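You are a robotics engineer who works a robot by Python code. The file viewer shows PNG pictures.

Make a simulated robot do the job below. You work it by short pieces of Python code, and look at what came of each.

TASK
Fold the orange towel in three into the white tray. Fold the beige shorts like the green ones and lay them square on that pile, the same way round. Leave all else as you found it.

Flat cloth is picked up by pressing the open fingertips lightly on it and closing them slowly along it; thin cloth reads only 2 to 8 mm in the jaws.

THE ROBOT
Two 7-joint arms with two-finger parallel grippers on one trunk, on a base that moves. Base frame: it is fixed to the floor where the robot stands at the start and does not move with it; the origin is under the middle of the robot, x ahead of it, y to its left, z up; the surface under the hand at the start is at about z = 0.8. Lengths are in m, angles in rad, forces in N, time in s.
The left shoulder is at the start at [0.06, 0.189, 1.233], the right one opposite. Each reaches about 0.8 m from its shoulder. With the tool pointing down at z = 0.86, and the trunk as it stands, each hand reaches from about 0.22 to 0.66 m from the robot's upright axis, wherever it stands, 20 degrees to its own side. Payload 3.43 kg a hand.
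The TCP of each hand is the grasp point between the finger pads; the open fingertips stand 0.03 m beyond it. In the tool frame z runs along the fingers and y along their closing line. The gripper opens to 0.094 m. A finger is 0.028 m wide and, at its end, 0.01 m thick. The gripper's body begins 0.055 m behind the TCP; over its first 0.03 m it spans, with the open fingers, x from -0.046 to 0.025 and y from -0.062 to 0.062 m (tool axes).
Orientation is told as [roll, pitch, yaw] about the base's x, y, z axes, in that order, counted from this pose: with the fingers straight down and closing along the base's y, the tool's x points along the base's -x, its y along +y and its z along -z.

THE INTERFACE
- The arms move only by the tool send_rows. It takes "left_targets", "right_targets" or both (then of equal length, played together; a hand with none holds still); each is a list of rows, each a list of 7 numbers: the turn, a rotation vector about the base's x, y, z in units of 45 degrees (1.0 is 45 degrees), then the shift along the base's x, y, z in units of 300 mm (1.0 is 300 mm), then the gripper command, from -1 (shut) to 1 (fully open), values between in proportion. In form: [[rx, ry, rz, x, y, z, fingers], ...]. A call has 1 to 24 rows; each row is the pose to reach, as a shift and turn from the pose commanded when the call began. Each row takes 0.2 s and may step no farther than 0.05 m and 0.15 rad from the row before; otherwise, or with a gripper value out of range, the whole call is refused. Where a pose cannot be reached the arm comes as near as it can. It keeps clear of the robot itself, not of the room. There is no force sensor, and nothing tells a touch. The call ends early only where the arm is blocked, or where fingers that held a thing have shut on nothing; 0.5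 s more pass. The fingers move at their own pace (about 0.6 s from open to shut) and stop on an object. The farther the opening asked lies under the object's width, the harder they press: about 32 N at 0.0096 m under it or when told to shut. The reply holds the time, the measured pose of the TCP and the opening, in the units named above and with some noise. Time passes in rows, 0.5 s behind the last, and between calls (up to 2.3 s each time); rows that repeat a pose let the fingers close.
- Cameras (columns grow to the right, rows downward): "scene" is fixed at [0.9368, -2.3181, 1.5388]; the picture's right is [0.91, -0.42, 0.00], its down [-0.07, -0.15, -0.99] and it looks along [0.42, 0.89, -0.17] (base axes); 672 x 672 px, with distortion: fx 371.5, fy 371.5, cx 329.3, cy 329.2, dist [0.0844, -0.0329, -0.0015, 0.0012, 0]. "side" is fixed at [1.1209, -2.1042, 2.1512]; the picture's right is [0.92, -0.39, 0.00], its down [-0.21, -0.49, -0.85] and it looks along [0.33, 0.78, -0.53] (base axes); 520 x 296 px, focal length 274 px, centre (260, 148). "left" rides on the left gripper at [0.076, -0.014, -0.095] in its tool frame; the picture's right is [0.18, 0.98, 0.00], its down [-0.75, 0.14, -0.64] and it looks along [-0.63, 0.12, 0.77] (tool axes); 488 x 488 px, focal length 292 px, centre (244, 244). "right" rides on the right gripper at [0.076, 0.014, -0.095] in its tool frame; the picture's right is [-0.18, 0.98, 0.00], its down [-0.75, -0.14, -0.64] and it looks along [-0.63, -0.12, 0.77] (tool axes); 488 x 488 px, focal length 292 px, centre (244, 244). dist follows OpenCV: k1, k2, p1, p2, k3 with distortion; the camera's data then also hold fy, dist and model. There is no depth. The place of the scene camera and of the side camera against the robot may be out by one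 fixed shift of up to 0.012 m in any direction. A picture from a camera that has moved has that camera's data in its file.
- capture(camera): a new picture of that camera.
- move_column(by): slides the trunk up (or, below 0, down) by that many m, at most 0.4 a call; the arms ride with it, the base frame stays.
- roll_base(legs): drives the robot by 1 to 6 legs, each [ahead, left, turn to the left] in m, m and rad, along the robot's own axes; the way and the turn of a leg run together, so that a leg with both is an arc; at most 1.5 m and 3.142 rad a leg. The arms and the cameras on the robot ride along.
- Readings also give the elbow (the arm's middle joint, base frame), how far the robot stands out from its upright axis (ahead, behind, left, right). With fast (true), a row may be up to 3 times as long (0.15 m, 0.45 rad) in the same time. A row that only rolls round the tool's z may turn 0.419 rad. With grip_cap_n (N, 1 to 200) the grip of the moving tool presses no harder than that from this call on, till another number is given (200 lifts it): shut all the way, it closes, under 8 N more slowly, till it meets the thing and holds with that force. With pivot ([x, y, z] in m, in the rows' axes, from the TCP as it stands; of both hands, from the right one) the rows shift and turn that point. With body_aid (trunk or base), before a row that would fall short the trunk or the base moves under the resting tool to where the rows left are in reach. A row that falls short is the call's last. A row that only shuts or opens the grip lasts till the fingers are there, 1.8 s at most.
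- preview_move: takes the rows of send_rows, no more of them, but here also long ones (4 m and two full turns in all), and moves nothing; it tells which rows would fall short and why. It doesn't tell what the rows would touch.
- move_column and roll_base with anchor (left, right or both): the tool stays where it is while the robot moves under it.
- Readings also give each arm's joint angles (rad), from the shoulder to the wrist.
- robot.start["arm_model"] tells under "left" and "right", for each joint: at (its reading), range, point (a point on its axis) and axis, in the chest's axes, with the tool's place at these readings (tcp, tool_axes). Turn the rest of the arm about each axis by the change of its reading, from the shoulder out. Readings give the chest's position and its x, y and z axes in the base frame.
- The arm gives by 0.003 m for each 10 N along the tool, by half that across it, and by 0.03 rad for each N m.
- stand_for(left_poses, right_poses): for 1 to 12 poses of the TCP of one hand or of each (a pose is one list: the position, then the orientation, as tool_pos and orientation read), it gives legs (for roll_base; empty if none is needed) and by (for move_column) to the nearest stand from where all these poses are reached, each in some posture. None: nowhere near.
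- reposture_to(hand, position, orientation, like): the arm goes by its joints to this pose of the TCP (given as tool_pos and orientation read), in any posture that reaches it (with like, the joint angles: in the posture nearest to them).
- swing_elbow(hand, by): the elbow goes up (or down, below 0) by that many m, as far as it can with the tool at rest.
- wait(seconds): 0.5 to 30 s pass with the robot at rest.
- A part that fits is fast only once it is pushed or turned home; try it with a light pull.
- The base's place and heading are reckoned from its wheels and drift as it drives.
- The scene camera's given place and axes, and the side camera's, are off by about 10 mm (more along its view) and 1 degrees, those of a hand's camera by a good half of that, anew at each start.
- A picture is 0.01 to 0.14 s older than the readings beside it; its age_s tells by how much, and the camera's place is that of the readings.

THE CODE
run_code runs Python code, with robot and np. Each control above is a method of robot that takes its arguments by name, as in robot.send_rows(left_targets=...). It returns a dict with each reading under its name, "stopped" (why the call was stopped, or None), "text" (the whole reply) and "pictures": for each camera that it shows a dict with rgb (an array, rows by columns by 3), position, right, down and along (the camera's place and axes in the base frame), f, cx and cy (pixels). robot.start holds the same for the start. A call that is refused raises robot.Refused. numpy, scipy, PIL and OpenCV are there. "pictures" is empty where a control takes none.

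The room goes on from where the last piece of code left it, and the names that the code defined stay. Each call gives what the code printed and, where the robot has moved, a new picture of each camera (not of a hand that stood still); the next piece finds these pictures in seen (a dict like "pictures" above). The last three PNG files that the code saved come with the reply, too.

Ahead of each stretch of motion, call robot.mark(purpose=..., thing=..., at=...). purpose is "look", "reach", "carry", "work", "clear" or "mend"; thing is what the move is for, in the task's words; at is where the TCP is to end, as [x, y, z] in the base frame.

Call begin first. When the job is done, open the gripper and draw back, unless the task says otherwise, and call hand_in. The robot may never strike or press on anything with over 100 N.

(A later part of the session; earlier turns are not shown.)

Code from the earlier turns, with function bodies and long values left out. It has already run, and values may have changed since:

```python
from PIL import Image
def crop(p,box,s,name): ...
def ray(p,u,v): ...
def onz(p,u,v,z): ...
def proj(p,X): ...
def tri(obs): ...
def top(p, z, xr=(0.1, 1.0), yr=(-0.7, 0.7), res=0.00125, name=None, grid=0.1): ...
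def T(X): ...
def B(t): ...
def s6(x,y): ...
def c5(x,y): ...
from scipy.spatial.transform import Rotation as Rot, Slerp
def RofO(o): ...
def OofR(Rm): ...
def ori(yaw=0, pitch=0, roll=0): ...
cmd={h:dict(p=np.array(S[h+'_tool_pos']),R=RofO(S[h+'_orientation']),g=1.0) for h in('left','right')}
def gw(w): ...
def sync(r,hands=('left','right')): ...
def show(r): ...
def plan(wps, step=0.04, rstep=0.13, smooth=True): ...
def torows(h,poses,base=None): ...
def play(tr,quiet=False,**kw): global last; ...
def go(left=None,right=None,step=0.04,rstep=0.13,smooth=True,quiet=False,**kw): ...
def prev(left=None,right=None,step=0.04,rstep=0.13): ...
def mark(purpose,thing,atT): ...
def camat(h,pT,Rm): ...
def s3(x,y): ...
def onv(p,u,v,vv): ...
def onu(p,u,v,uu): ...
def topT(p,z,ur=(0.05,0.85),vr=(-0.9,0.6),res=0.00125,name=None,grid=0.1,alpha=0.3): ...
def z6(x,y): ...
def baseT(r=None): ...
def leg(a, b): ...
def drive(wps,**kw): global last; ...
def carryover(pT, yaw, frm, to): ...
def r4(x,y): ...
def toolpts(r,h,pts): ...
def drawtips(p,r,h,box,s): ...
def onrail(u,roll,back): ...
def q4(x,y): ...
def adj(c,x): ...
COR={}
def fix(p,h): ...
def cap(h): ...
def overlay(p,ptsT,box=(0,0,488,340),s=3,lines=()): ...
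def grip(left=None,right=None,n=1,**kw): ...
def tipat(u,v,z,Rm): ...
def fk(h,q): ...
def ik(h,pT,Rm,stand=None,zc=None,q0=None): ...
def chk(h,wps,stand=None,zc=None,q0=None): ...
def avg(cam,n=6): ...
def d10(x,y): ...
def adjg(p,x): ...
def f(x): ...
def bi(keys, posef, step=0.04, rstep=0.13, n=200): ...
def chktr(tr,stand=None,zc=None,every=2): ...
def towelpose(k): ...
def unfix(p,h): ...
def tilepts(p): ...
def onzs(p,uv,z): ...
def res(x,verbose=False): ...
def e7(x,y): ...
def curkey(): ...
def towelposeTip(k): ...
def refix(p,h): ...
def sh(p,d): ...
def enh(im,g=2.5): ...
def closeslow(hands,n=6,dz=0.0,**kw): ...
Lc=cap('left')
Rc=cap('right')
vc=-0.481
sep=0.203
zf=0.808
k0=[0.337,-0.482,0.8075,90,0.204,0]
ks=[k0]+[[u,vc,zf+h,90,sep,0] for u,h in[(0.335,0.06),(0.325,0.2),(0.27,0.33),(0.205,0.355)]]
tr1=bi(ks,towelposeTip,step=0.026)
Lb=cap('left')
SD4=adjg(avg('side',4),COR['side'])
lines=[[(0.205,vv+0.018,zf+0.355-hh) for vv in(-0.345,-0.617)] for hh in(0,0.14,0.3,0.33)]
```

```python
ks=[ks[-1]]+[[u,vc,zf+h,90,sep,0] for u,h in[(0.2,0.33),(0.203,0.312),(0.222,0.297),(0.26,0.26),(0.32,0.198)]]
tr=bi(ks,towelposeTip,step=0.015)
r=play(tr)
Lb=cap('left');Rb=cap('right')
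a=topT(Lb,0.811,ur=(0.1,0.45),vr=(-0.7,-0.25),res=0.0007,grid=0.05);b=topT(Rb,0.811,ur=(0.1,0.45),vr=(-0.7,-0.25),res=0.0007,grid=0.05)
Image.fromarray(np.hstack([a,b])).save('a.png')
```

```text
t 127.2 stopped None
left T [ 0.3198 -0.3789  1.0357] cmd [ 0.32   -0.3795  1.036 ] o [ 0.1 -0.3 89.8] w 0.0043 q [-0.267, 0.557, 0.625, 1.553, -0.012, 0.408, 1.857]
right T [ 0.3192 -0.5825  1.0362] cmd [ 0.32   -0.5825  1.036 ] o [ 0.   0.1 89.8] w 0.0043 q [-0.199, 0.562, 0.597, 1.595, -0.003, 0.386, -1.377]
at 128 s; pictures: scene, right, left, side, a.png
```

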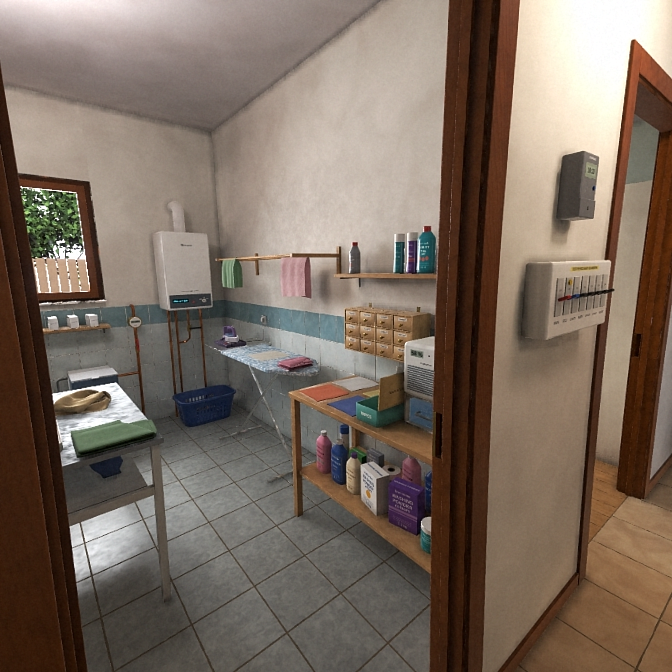

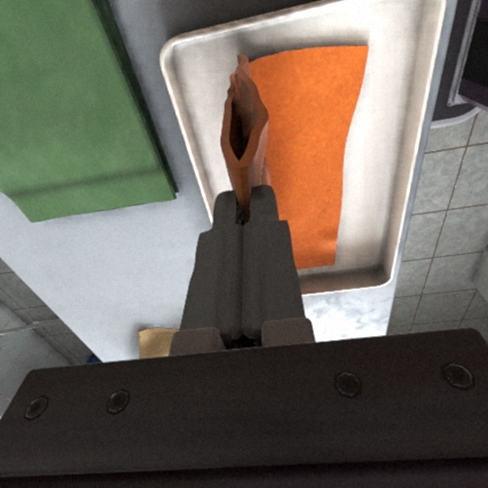

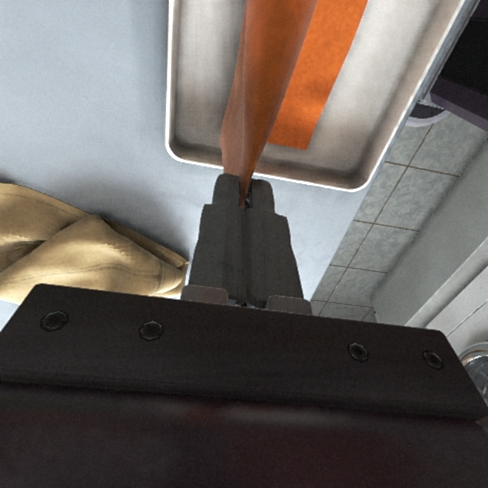

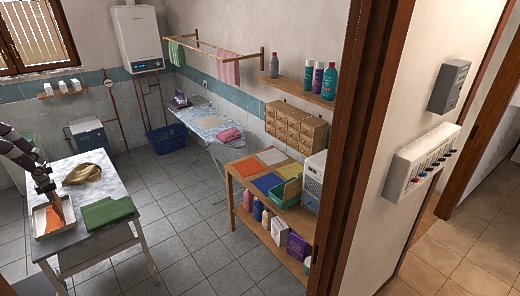

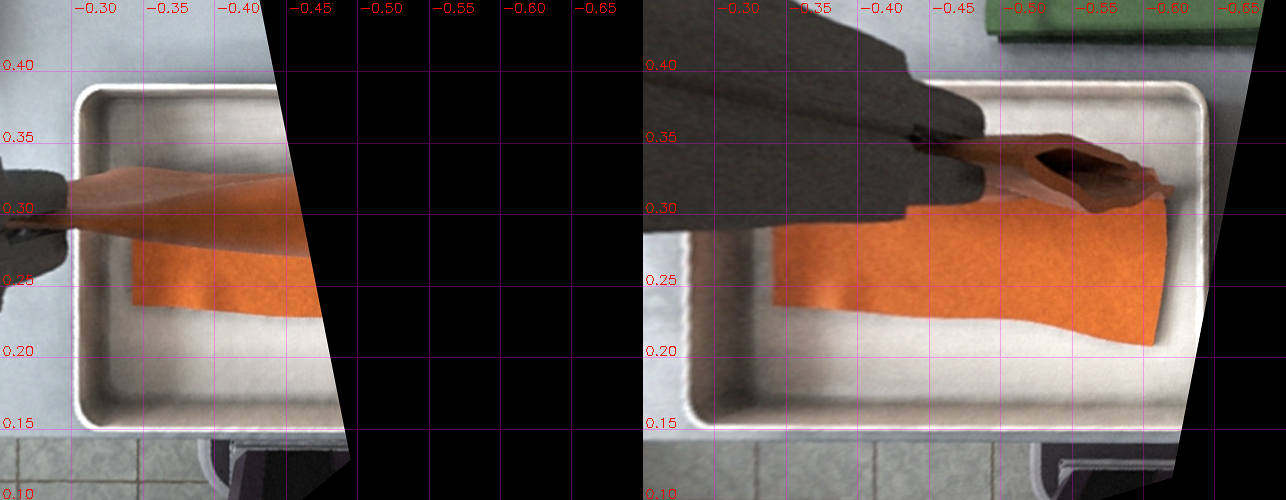

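```python
Rv=fix(avg('right',4),'right');Lv=fix(avg('left',4),'left');SD4=adjg(avg('side',4),COR['side'])
Image.fromarray(np.hstack([overlay(Lv,[],box=(200,0,380,190),s=5),overlay(Rv,[],box=(205,30,385,220),s=5)])).save('a.png')
lines=[[(0.32,vv+0.018,zf+0.198-hh) for vv in(-0.345,-0.617)] for hh in(0,0.14,0.195)]
Image.fromarray(np.hstack([overlay(SD4,[],box=(25,165,90,245),s=12),overlay(SD4,[],box=(25,165,90,245),s=12,lines=lines)])).save('b.png')
```

```text
at 129 s; pictures: a.png, b.png
```

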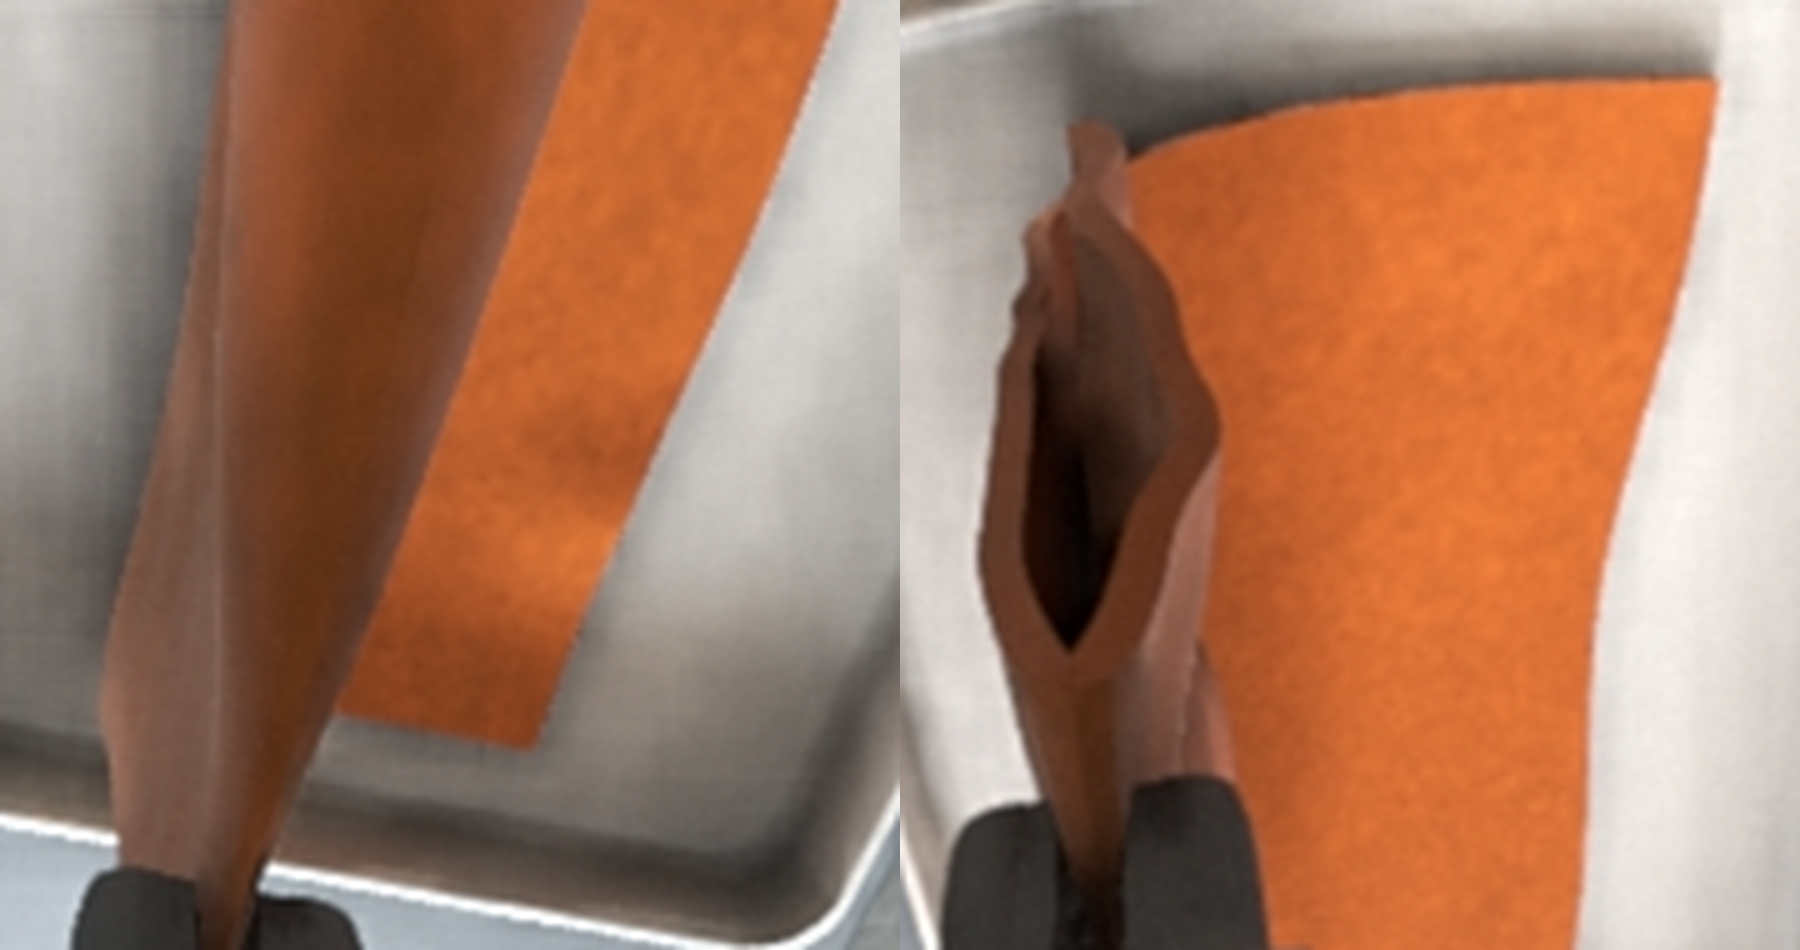

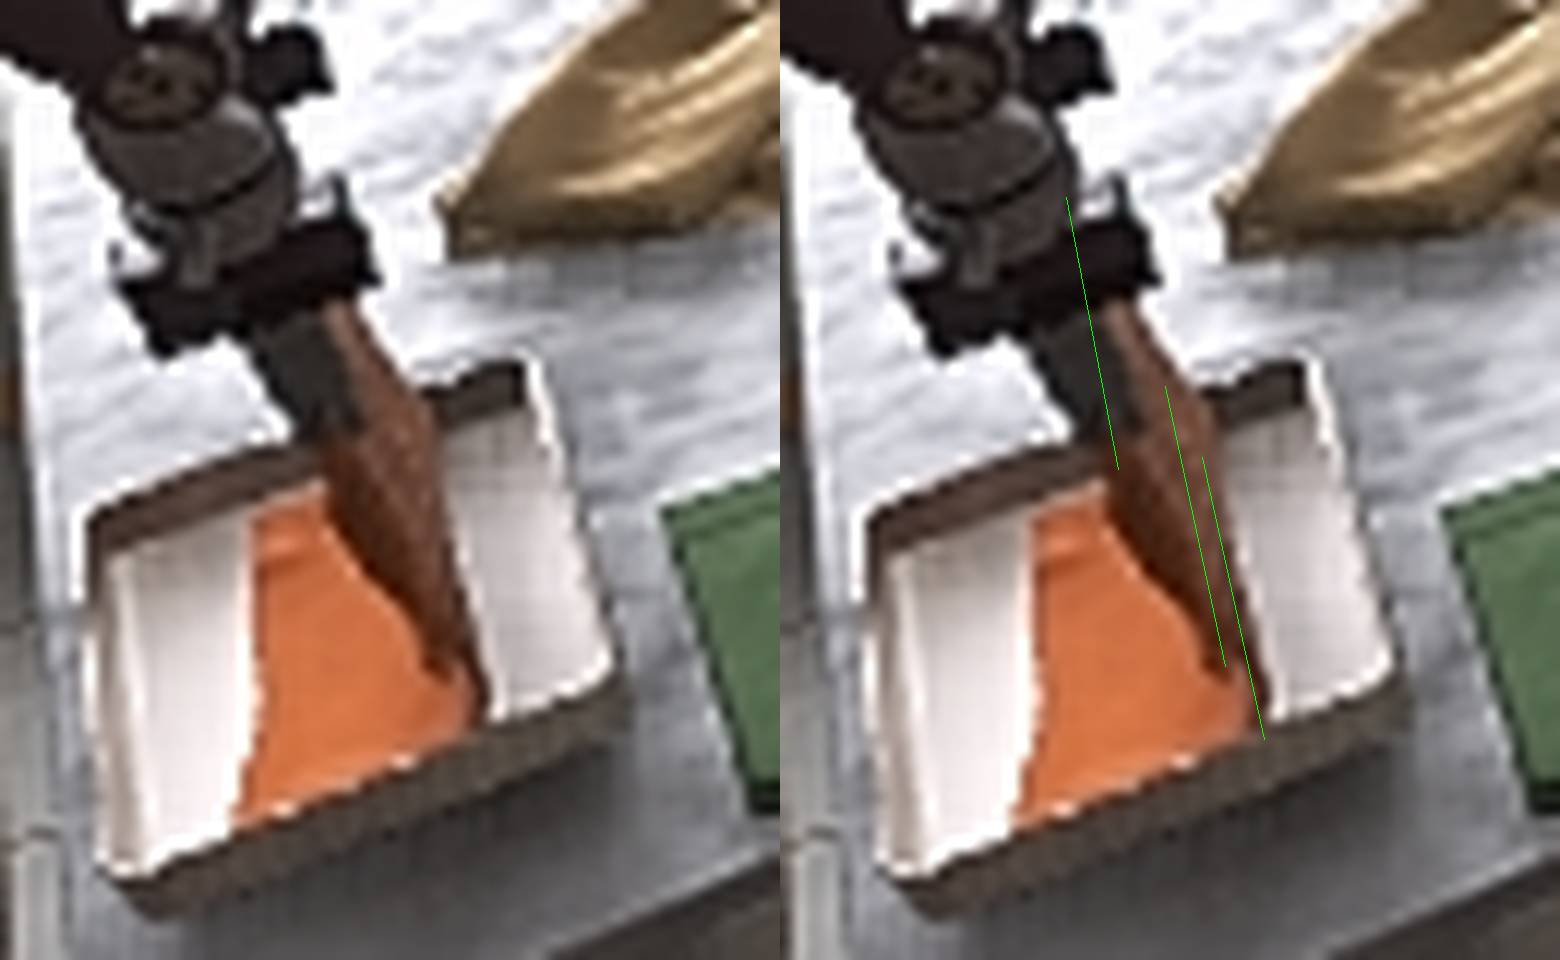

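```python
for vv in(-0.335,-0.347,-0.36): print(T(onv(Rv,205+(1200-900)/5-0.5,30+640/5-0.5,vv)).round(3))
print('A right corner',[T(onv(Rv,205+(1090-900)/5-0.5,30+120/5-0.5,vv)).round(3) for vv in(-0.61,-0.617,-0.622)])
ptsA=[(uu,-0.347,z) for z in(0.83,0.85,0.87) for uu in(0.30,0.31)]
Image.fromarray(np.hstack([enh(overlay(Lv,ptsA,box=(200,60,340,200),s=6),1.6),enh(overlay(Rv,ptsA,box=(205,100,345,240),s=6),1.6)])).save('a.png')
Image.fromarray(np.hstack([overlay(Lc,[],box=(330,200,488,358),s=5),overlay(seen['left'],[],box=(200,40,358,198),s=5)])).save('b.png')
```

```text
[ 0.321 -0.335  0.389]
[ 0.32  -0.347  0.416]
[ 0.32  -0.36   0.446]
A right corner [array([ 0.321, -0.61 ,  0.715]), array([ 0.319, -0.617,  0.773]), array([ 0.317, -0.622,  0.815])]
at 129 s; pictures: a.png, b.png
```

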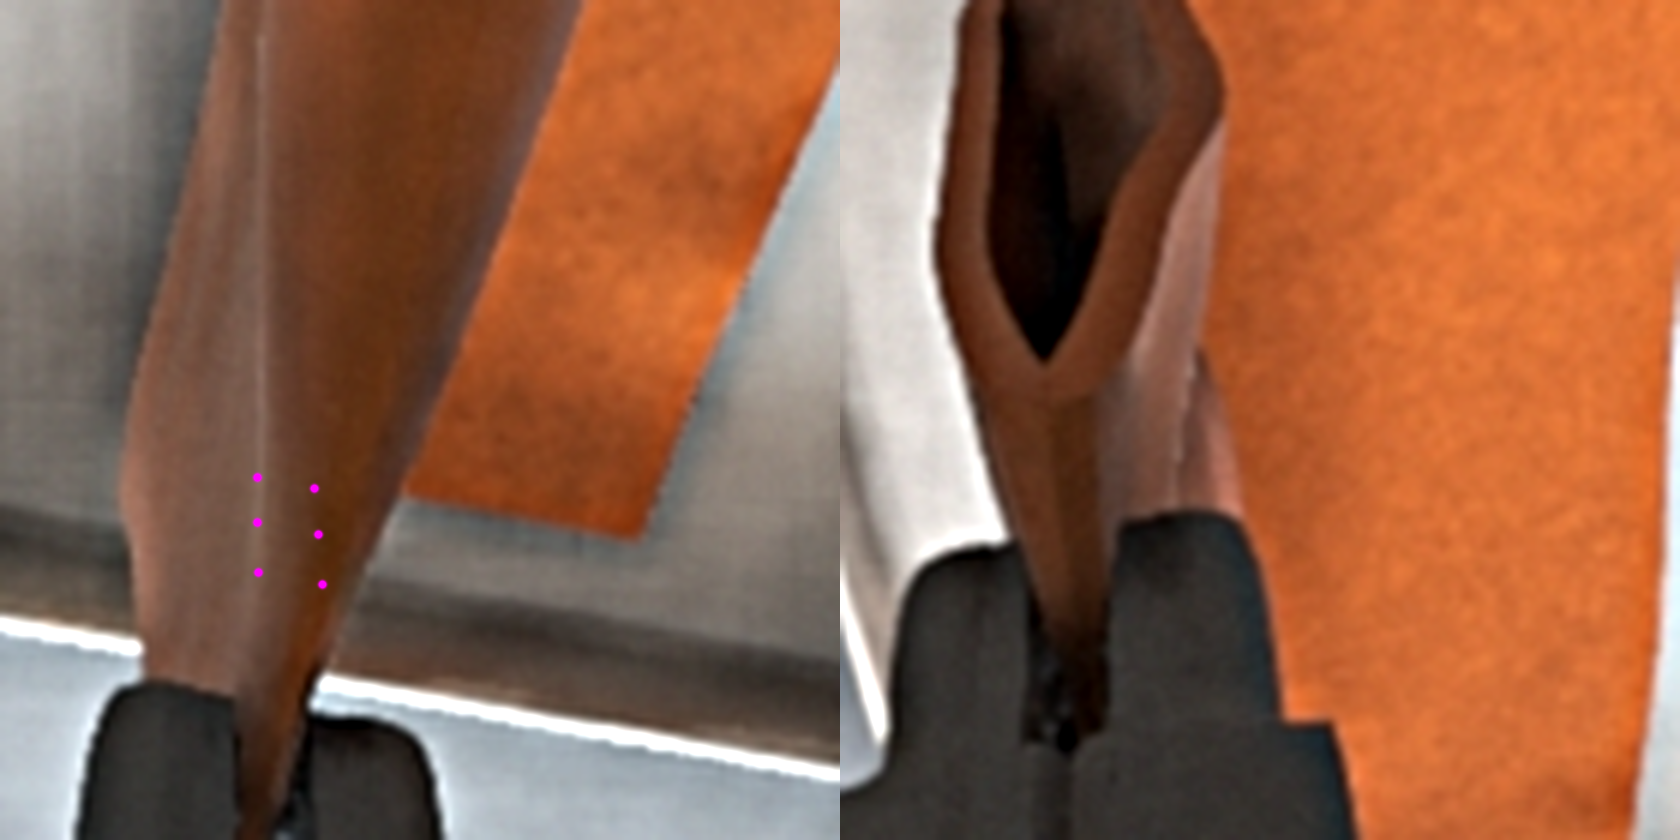

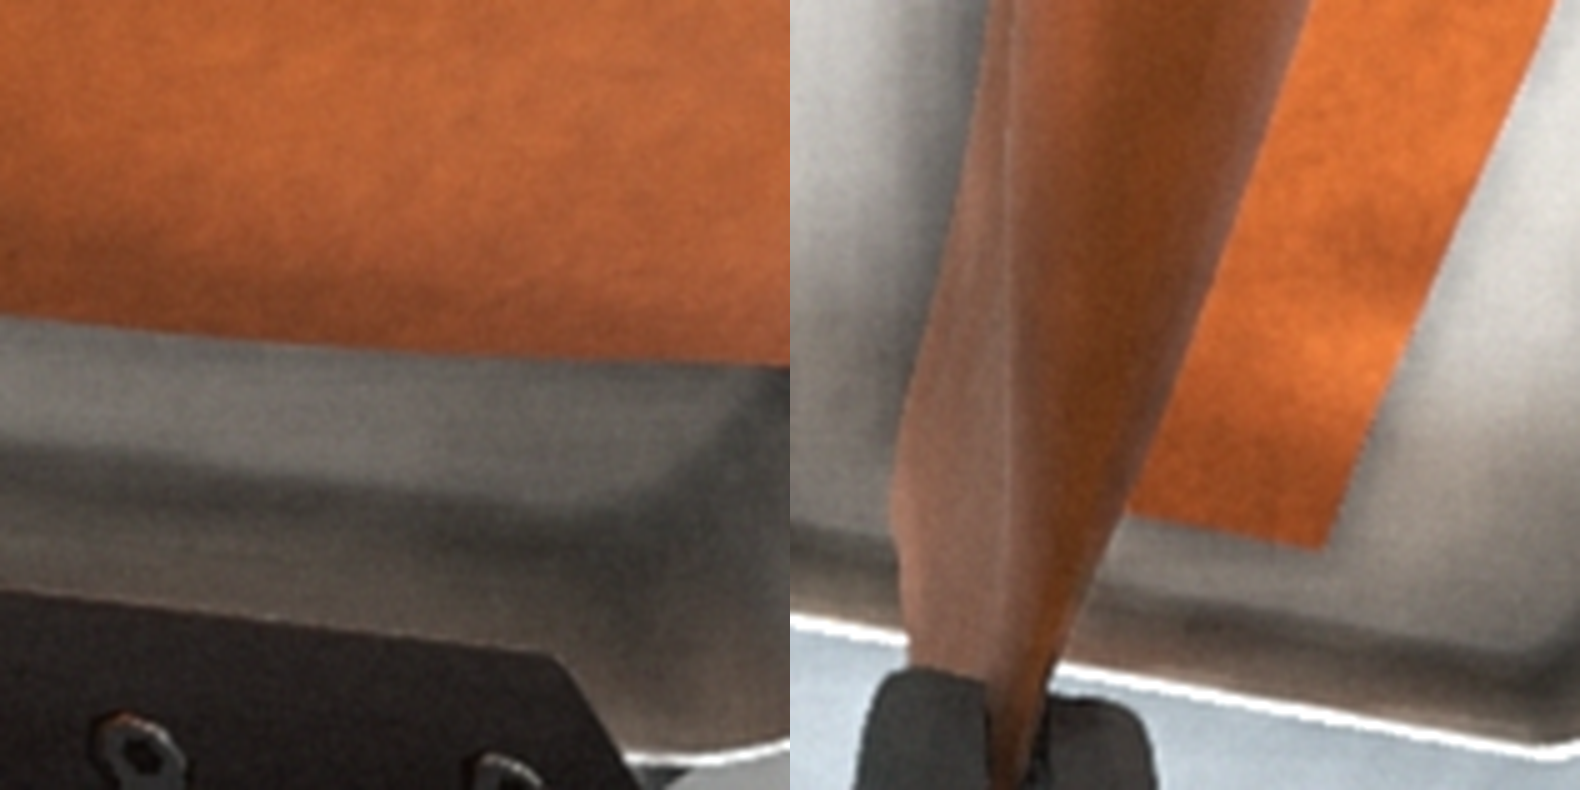

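```python
ks=[ks[-1]]+[[u,vc,zf+h,90,sep,ro] for u,h,ro in[(0.352,0.174,0),(0.364,0.162,0),(0.359,0.149,0),(0.338,0.131,-2),(0.30,0.098,-8),(0.275,0.07,-13)]]
tr=bi(ks,towelposeTip,step=0.011)
r=play(tr)
Lb=cap('left');Rb=cap('right')
a=topT(Lb,0.813,ur=(0.1,0.45),vr=(-0.7,-0.25),res=0.0007,grid=0.05);b=topT(Rb,0.813,ur=(0.1,0.45),vr=(-0.7,-0.25),res=0.0007,grid=0.05)
Image.fromarray(np.hstack([a,b])).save('a.png')
Image.fromarray(overlay(Rb,[],box=(0,0,488,220),s=3)).save('b.png')
```

```text
t 133.5 stopped None
left T [ 0.2674 -0.38    0.9064] cmd [ 0.2683 -0.3795  0.9072] o [-13.    0.1  90. ] w 0.0041 q [-0.358, 0.365, 1.642, 0.869, -1.007, 0.094, 2.936]
right T [ 0.2684 -0.5818  0.9068] cmd [ 0.2683 -0.5825  0.9072] o [-12.9   0.2  89.9] w 0.0043 q [-0.264, 0.351, 1.649, 0.892, -1.1, 0.066, -0.225]
at 134 s; pictures: scene, right, left, side, a.png, b.png
```

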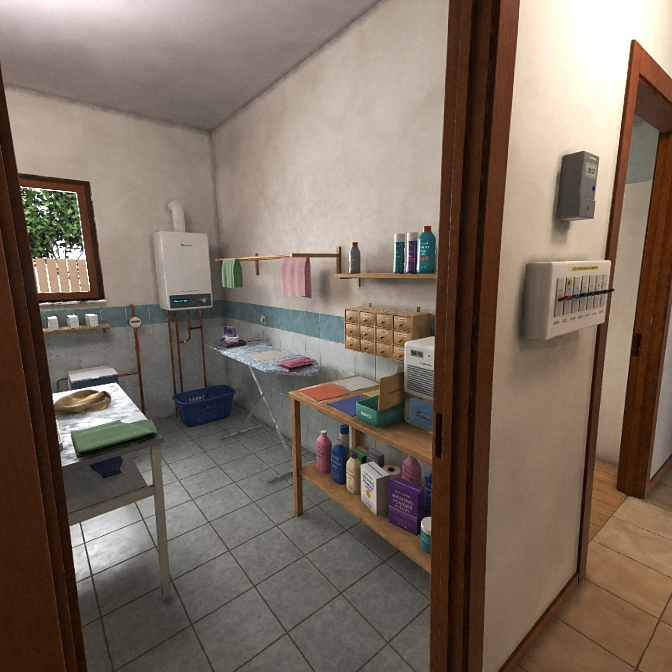

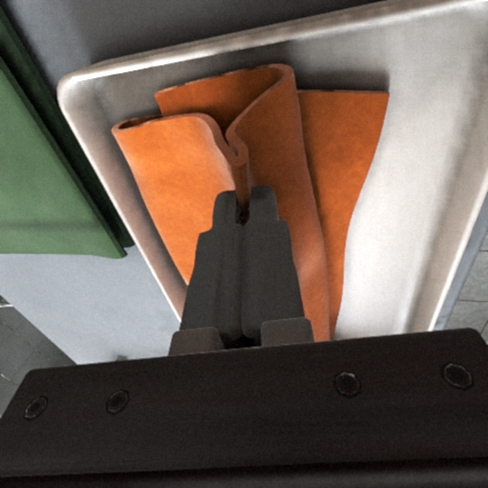

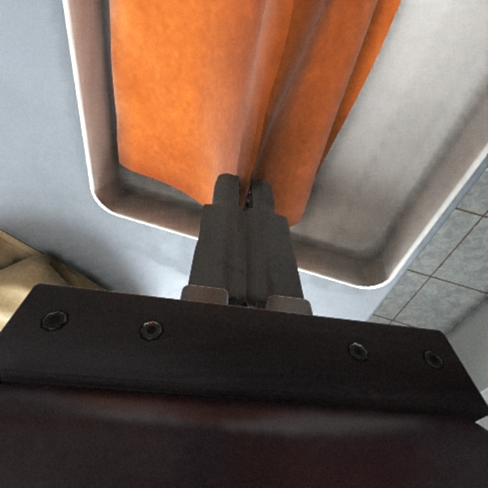

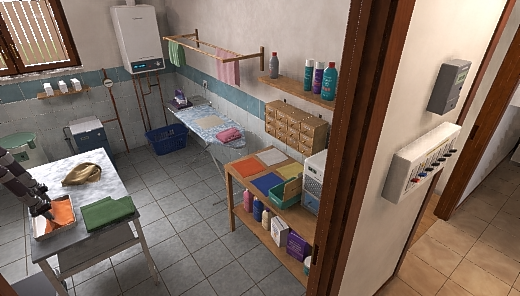

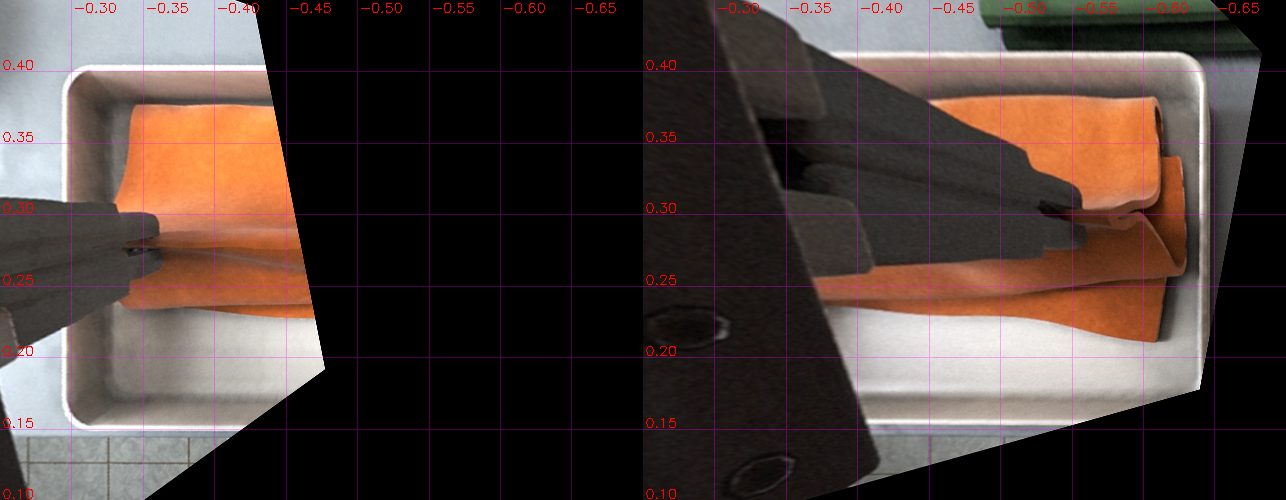

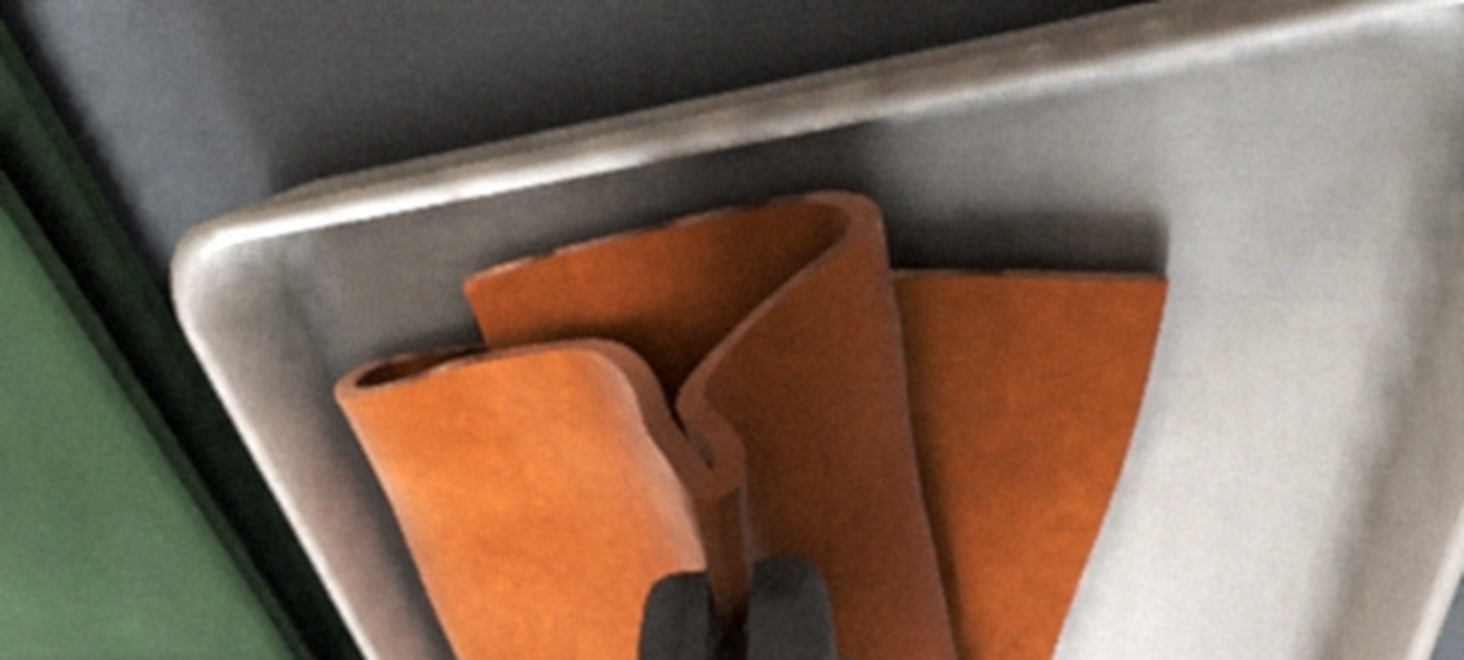

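```python
ks2=[ks[-1]]+[[u,vc,zf+h,90,sep,ro] for u,h,ro in[(0.24,0.045,-20),(0.213,0.018,-26)]]
tr=bi(ks2,towelposeTip,step=0.011)
def pv(tr):
    N=len(next(iter(tr.values()))); idx=np.unique(np.linspace(0,N-1,min(N,24)).round().astype(int))
    r=robot.preview_move(**{h+'_targets':torows(h,[tr[h][i] for i in idx]) for h in tr}); print(N,r['text']); return 'every row is in reach' in r['text']
if pv(tr):
    r=play(tr)
    Lb=cap('left');Rb=cap('right')
    a=topT(Lb,0.815,ur=(0.1,0.45),vr=(-0.7,-0.25),res=0.0007,grid=0.05);b=topT(Rb,0.815,ur=(0.1,0.45),vr=(-0.7,-0.25),res=0.0007,grid=0.05)
    Image.fromarray(np.hstack([a,b])).save('a.png')
```

```text
10 left hand would fall short: row 2, 3, 4, 5, 6, 7, 8, 9, 10 (row 2: joint 3, 7 at its end (1 is at the shoulder); short by 0.011 m and 0.035 rad; another posture of the arm reaches the last pose; with body_aid the robot looks for a place from which the rows are in reach)
at 134 s; pictures: scene, side
```

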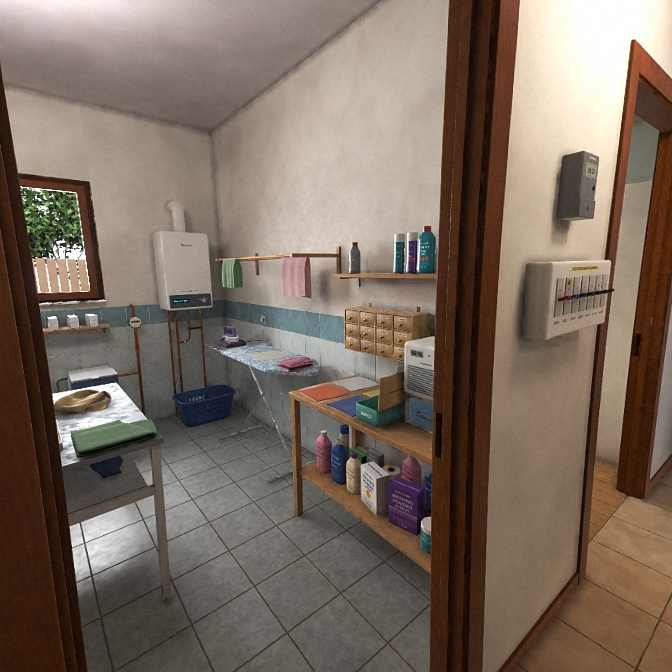

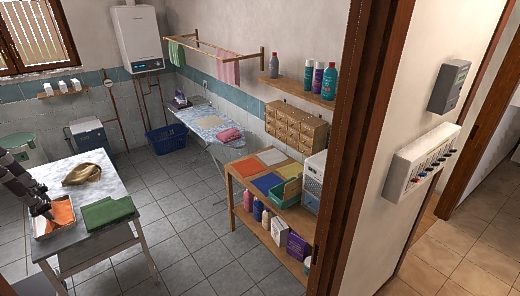

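```python
def shoulder(h,stand=None):
    s=baseT() if stand is None else stand;a=np.radians(s[2]);y=0.1888 if h=='left' else -0.1888
    return np.array([s[0]+0.06*np.cos(a)-y*np.sin(a),s[1]+0.06*np.sin(a)+y*np.cos(a)])
def lean(h,pT,yaw,tilt,w=1.0,stand=None):
    # tool with this yaw, leaned by tilt (deg) away from the shoulder in the arm's plane (w=0: along +u)
    d=np.array(pT[:2])-shoulder(h,stand);az=np.arctan2(d[1],d[0])*w
    ax=B([np.sin(az),-np.cos(az),0]);return Rot.from_rotvec(ax*np.radians(tilt)).as_matrix()@ori(yaw)
def tp(k):
    u,v,z,sep,tilt,w=k;out={}
    for h,sg in(('left',1),('right',-1)):
        tip=np.array([u,v+sg*sep/2,z]);Rm=lean(h,tip,90,tilt,w);out[h]=(tipat(*tip,Rm),Rm,-1)
    return out
ks2=[[0.275,vc,zf+0.07,sep,13,0],[0.268,vc,zf+0.065,sep,12,1],[0.24,vc,zf+0.045,sep,20,1],[0.213,vc,zf+0.018,sep,26,1]]
tr=bi(ks2,tp,step=0.011,rstep=0.06)
ok=pv(tr)
if ok:
    r=play(tr)
    Lb=cap('left');Rb=cap('right')
    a=topT(Lb,0.815,ur=(0.1,0.45),vr=(-0.7,-0.25),res=0.0007,grid=0.05);b=topT(Rb,0.815,ur=(0.1,0.45),vr=(-0.7,-0.25),res=0.0007,grid=0.05)
    Image.fromarray(np.hstack([a,b])).save('a.png')
```

```text
11 right hand would fall short: row 3 (row 3: joint 3 at its end (1 is at the shoulder); short by 0.006 m and 0.017 rad; another posture of the arm reaches the last pose; with body_aid the robot looks for a place from which the rows are in reach)
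at 134 s; pictures: scene, side
```

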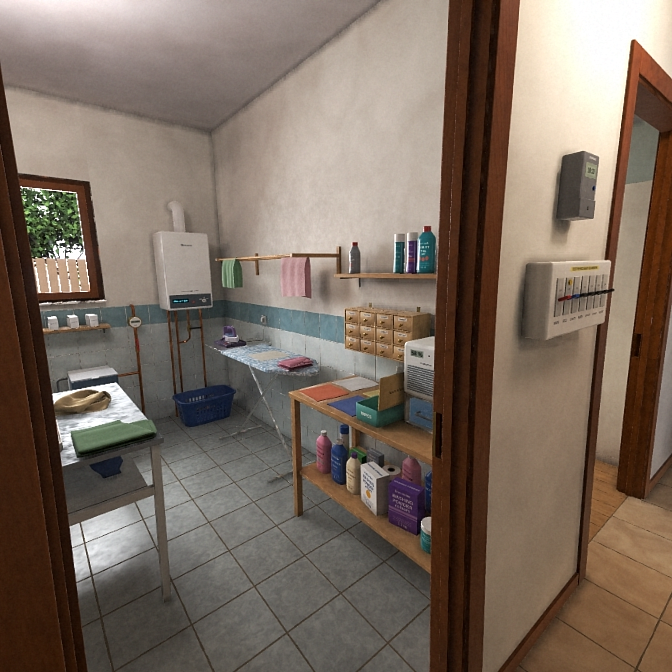

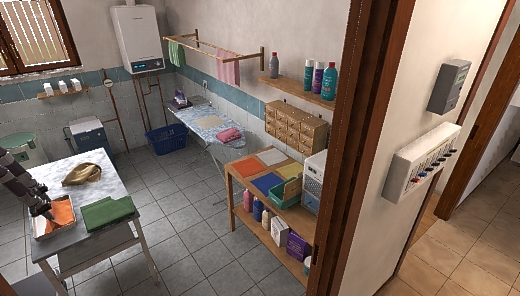

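```python
done=False
for t1,u1,st_,rs in[(10,0.27,0.011,0.06),(9,0.27,0.013,0.1),(8,0.272,0.012,0.12),(11,0.272,0.015,0.12),(7,0.268,0.011,0.06)]:
    ks2=[[0.275,vc,zf+0.07,sep,13,0],[u1,vc,zf+0.066,sep,t1,1],[0.24,vc,zf+0.045,sep,19,1],[0.213,vc,zf+0.018,sep,26,1]]
    tr=bi(ks2,tp,step=st_,rstep=rs)
    if pv(tr): done=True;break
if done:
    r=play(tr)
    Lb=cap('left');Rb=cap('right')
    a=topT(Lb,0.815,ur=(0.1,0.45),vr=(-0.7,-0.25),res=0.0007,grid=0.05);b=topT(Rb,0.815,ur=(0.1,0.45),vr=(-0.7,-0.25),res=0.0007,grid=0.05)
    Image.fromarray(np.hstack([a,b])).save('a.png')
```

```text
11 left hand would fall short: row 4 (row 4: joint 3 at its end (1 is at the shoulder); short by 0.005 m and 0.017 rad; another posture of the arm reaches the last pose; with body_aid the robot looks for a place from which the rows are in reach)
right hand would fall short: row 4 (row 4: joint 3 at its end (1 is at the shoulder); short by 0.007 m and 0.035 rad; another posture of the arm reaches the last pose; with body_aid the robot looks for a place from which the rows are in reach)
10 left hand would fall short: row 4 (row 4: joint 3 at its end (1 is at the shoulder); short by 0.008 m and 0.035 rad; another posture of the arm reaches the last pose; with body_aid the robot looks for a place from which the rows are in reach)
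right hand would fall short: row 4 (row 4: joint 3 at its end (1 is at the shoulder); short by 0.01 m and 0.052 rad; another posture of the arm reaches the last pose; with body_aid the robot looks for a place from which the rows are in reach)
11 left hand would fall short: row 4 (row 4: joint 3 at its end (1 is at the shoulder); short by 0.004 m and 0.017 rad; another posture of the arm reaches the last pose; with body_aid the robot looks for a place from which the rows are in reach)
right hand would fall short: row 4 (row 4: joint 3 at its end (1 is at the shoulder); short by 0.006 m and 0.035 rad; another posture of the arm reaches the last pose; with body_aid the robot looks for a place from which the rows are in reach)
9 left hand would fall short: row 3 (row 3: joint 3 at its end (1 is at the shoulder); short by 0.007 m and 0.017 rad; another posture of the arm reaches the last pose; with body_aid the robot looks for a place from which the rows are in reach)
right hand would fall short: row 3 (row 3: joint 3 at its end (1 is at the shoulder); short by 0.009 m and 0.035 rad; another posture of the arm reaches the last pose; with body_aid the robot looks for a place from which the rows are in reach)
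12 right hand would fall short: row 5 (row 5: joint 3 at its end (1 is at the shoulder); short by 0.004 m and 0.017 rad; another posture of the arm reaches the last pose; with body_aid the robot looks for a place from which the rows are in reach)
at 134 s; pictures: scene, side
```

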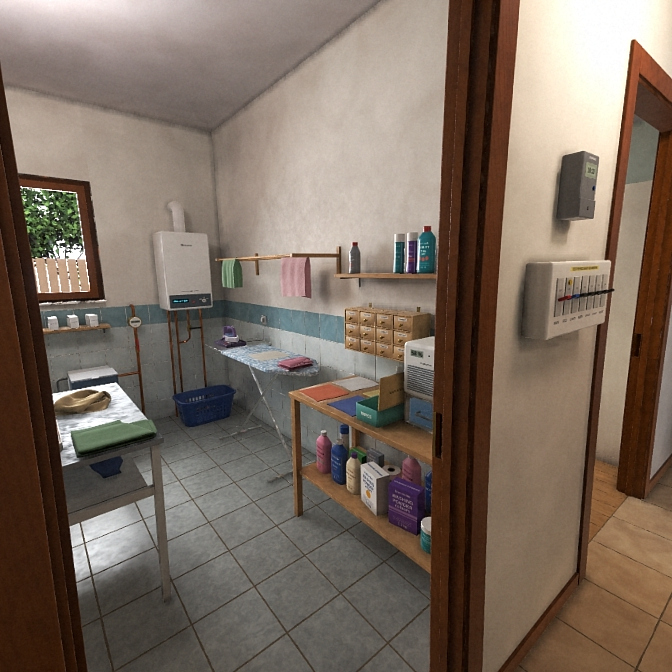

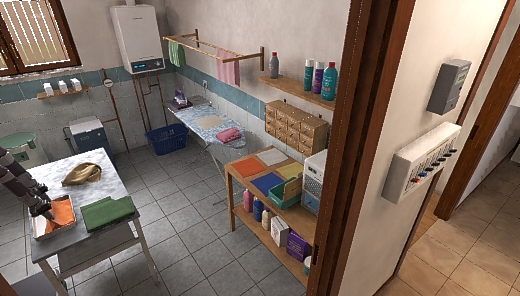

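```python
def rowsfrom(ks,f):
    out={}
    for k in ks:
        for h,q in f(k).items(): out.setdefault(h,[]).append((B(q[0]),q[1],q[2]))
    return out
done=False
for ta,tb in[(12,20),(13,21),(11,19),(14,22)]:
    ks2=[[0.272,vc,zf+0.068,sep,12.5,0.6],[0.268,vc,zf+0.065,sep,ta,1],[0.253,vc,zf+0.055,sep,tb,1],[0.24,vc,zf+0.045,sep,24,1],[0.229,vc,zf+0.034,sep,25,1],[0.219,vc,zf+0.024,sep,26,1],[0.213,vc,zf+0.018,sep,26,1]]
    tr=rowsfrom(ks2,tp)
    if pv(tr): done=True;break
if done:
    r=play(tr)
    Lb=cap('left');Rb=cap('right')
    a=topT(Lb,0.815,ur=(0.1,0.45),vr=(-0.7,-0.25),res=0.0007,grid=0.05);b=topT(Rb,0.815,ur=(0.1,0.45),vr=(-0.7,-0.25),res=0.0007,grid=0.05)
    Image.fromarray(np.hstack([a,b])).save('a.png')
```

```text
7 left hand would fall short: row 3 (row 3: joint 3 at its end (1 is at the shoulder); short by 0.019 m and 0.122 rad; another posture of the arm reaches the last pose; with body_aid the robot looks for a place from which the rows are in reach)
right hand would fall short: row 3 (row 3: joint 3 at its end (1 is at the shoulder); short by 0.021 m and 0.14 rad; another posture of the arm reaches the last pose; with body_aid the robot looks for a place from which the rows are in reach)
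7 left hand would fall short: row 3 (row 3: joint 3 at its end (1 is at the shoulder); short by 0.022 m and 0.14 rad; another posture of the arm reaches the last pose; with body_aid the robot looks for a place from which the rows are in reach)
right hand would fall short: row 3 (row 3: joint 3 at its end (1 is at the shoulder); short by 0.023 m and 0.14 rad; another posture of the arm reaches the last pose; with body_aid the robot looks for a place from which the rows are in reach)
7 left hand would fall short: row 3 (row 3: joint 3 at its end (1 is at the shoulder); short by 0.016 m and 0.105 rad; another posture of the arm reaches the last pose; with body_aid the robot looks for a place from which the rows are in reach)
right hand would fall short: row 3 (row 3: joint 3 at its end (1 is at the shoulder); short by 0.018 m and 0.122 rad; another posture of the arm reaches the last pose; with body_aid the robot looks for a place from which the rows are in reach)
7 left hand would fall short: row 3 (row 3: joint 3, 7 at its end (1 is at the shoulder); short by 0.023 m and 0.14 rad; another posture of the arm reaches the last pose; with body_aid the robot looks for a place from which the rows are in reach)
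right hand would fall short: row 2, 3, 4, 5, 6, 7 (row 2: joint 3 at its end (1 is at the shoulder); short by 0.004 m and 0.017 rad; another posture of the arm reaches the last pose; with body_aid the robot looks for a place from which the rows are in reach)
at 134 s; pictures: scene, side
```

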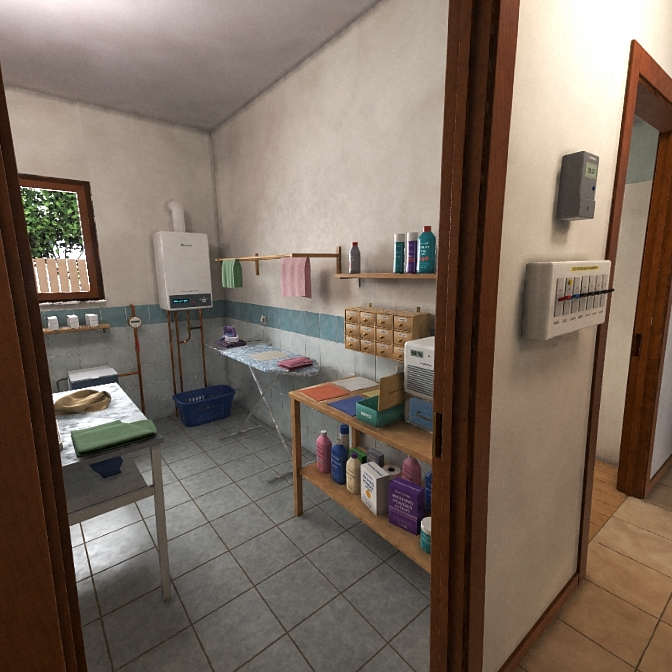

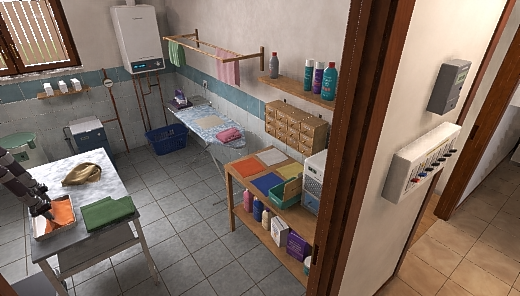

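```python
done=False
for st_,rs in[(0.006,0.02),(0.005,0.014)]:
    ks2=[[0.275,vc,zf+0.07,sep,13,0],[0.27,vc,zf+0.066,sep,12,1],[0.255,vc,zf+0.056,sep,15,1],[0.24,vc,zf+0.045,sep,18,1],[0.213,vc,zf+0.018,sep,24,1]]
    tr=bi(ks2,tp,step=st_,rstep=rs)
    if pv(tr): done=True;break
if done:
    r=play(tr)
    Lb=cap('left');Rb=cap('right')
    a=topT(Lb,0.815,ur=(0.1,0.45),vr=(-0.7,-0.25),res=0.0007,grid=0.05);b=topT(Rb,0.815,ur=(0.1,0.45),vr=(-0.7,-0.25),res=0.0007,grid=0.05)
    Image.fromarray(np.hstack([a,b])).save('a.png')
```

```text
20 left hand would fall short: row 7 (row 7: joint 3 at its end (1 is at the shoulder); short by 0.006 m and 0.017 rad; another posture of the arm reaches the last pose; with body_aid the robot looks for a place from which the rows are in reach)
right hand would fall short: row 9, 10, 11, 12, 13, 14, 15, 16, 17, 18, 19, 20 (row 9: joint 3, 5 at its end (1 is at the shoulder); short by 0.007 m and 0.035 rad; another posture of the arm reaches the last pose; with body_aid the robot looks for a place from which the rows are in reach)
24 right hand would fall short: row 11, 12, 13, 14, 15, 16, 17, 18, 19, 20, 21, 22, 23, 24 (row 11: joint 3, 5 at its end (1 is at the shoulder); short by 0.006 m and 0.035 rad; another posture of the arm reaches the last pose; with body_aid the robot looks for a place from which the rows are in reach)
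at 134 s; pictures: scene, side
```

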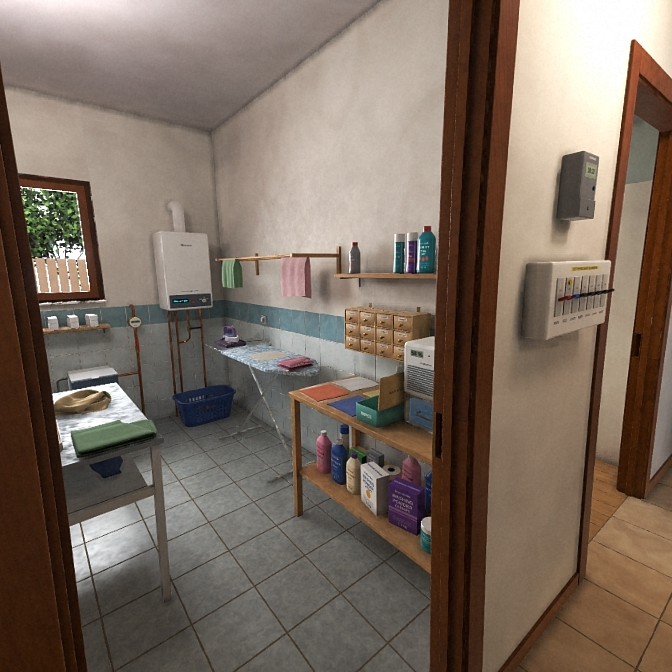

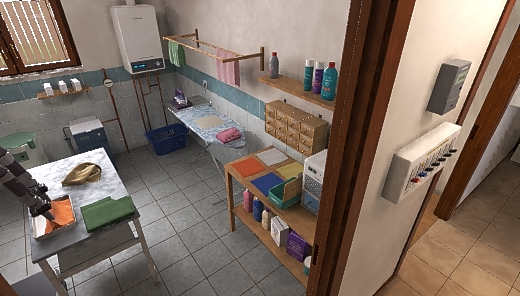

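```python
ks2=[[0.275,vc,zf+0.07,90,sep,-13],[0.262,vc,zf+0.062,90,sep,-7],[0.236,vc,zf+0.042,90,sep,-2],[0.208,vc,zf+0.017,90,sep,0]]
tr=bi(ks2,towelposeTip,step=0.012,rstep=0.06)
if pv(tr):
    mark('work','orange towel',(0.208,-0.38,0.855))
    r=play(tr)
    Lb=cap('left');Rb=cap('right')
    a=topT(Lb,0.815,ur=(0.1,0.45),vr=(-0.7,-0.25),res=0.0007,grid=0.05);b=topT(Rb,0.815,ur=(0.1,0.45),vr=(-0.7,-0.25),res=0.0007,grid=0.05)
    Image.fromarray(np.hstack([a,b])).save('a.png')
```

```text
10 every row is in reach
t 136.4 stopped None
left T [ 0.2085 -0.3797  0.8551] cmd [ 0.208  -0.3795  0.855 ] o [ 0.   0.1 90. ] w 0.0041 q [-0.374, 0.775, 1.204, 1.162, -0.599, -0.002, 2.555]
right T [ 0.2072 -0.5819  0.8558] cmd [ 0.208  -0.5825  0.855 ] o [ 0.1 -0.1 89.7] w 0.0041 q [-0.274, 0.7, 1.346, 1.068, 0.077, 0.028, -1.382]
at 136 s; pictures: scene, right, left, side, a.png
```

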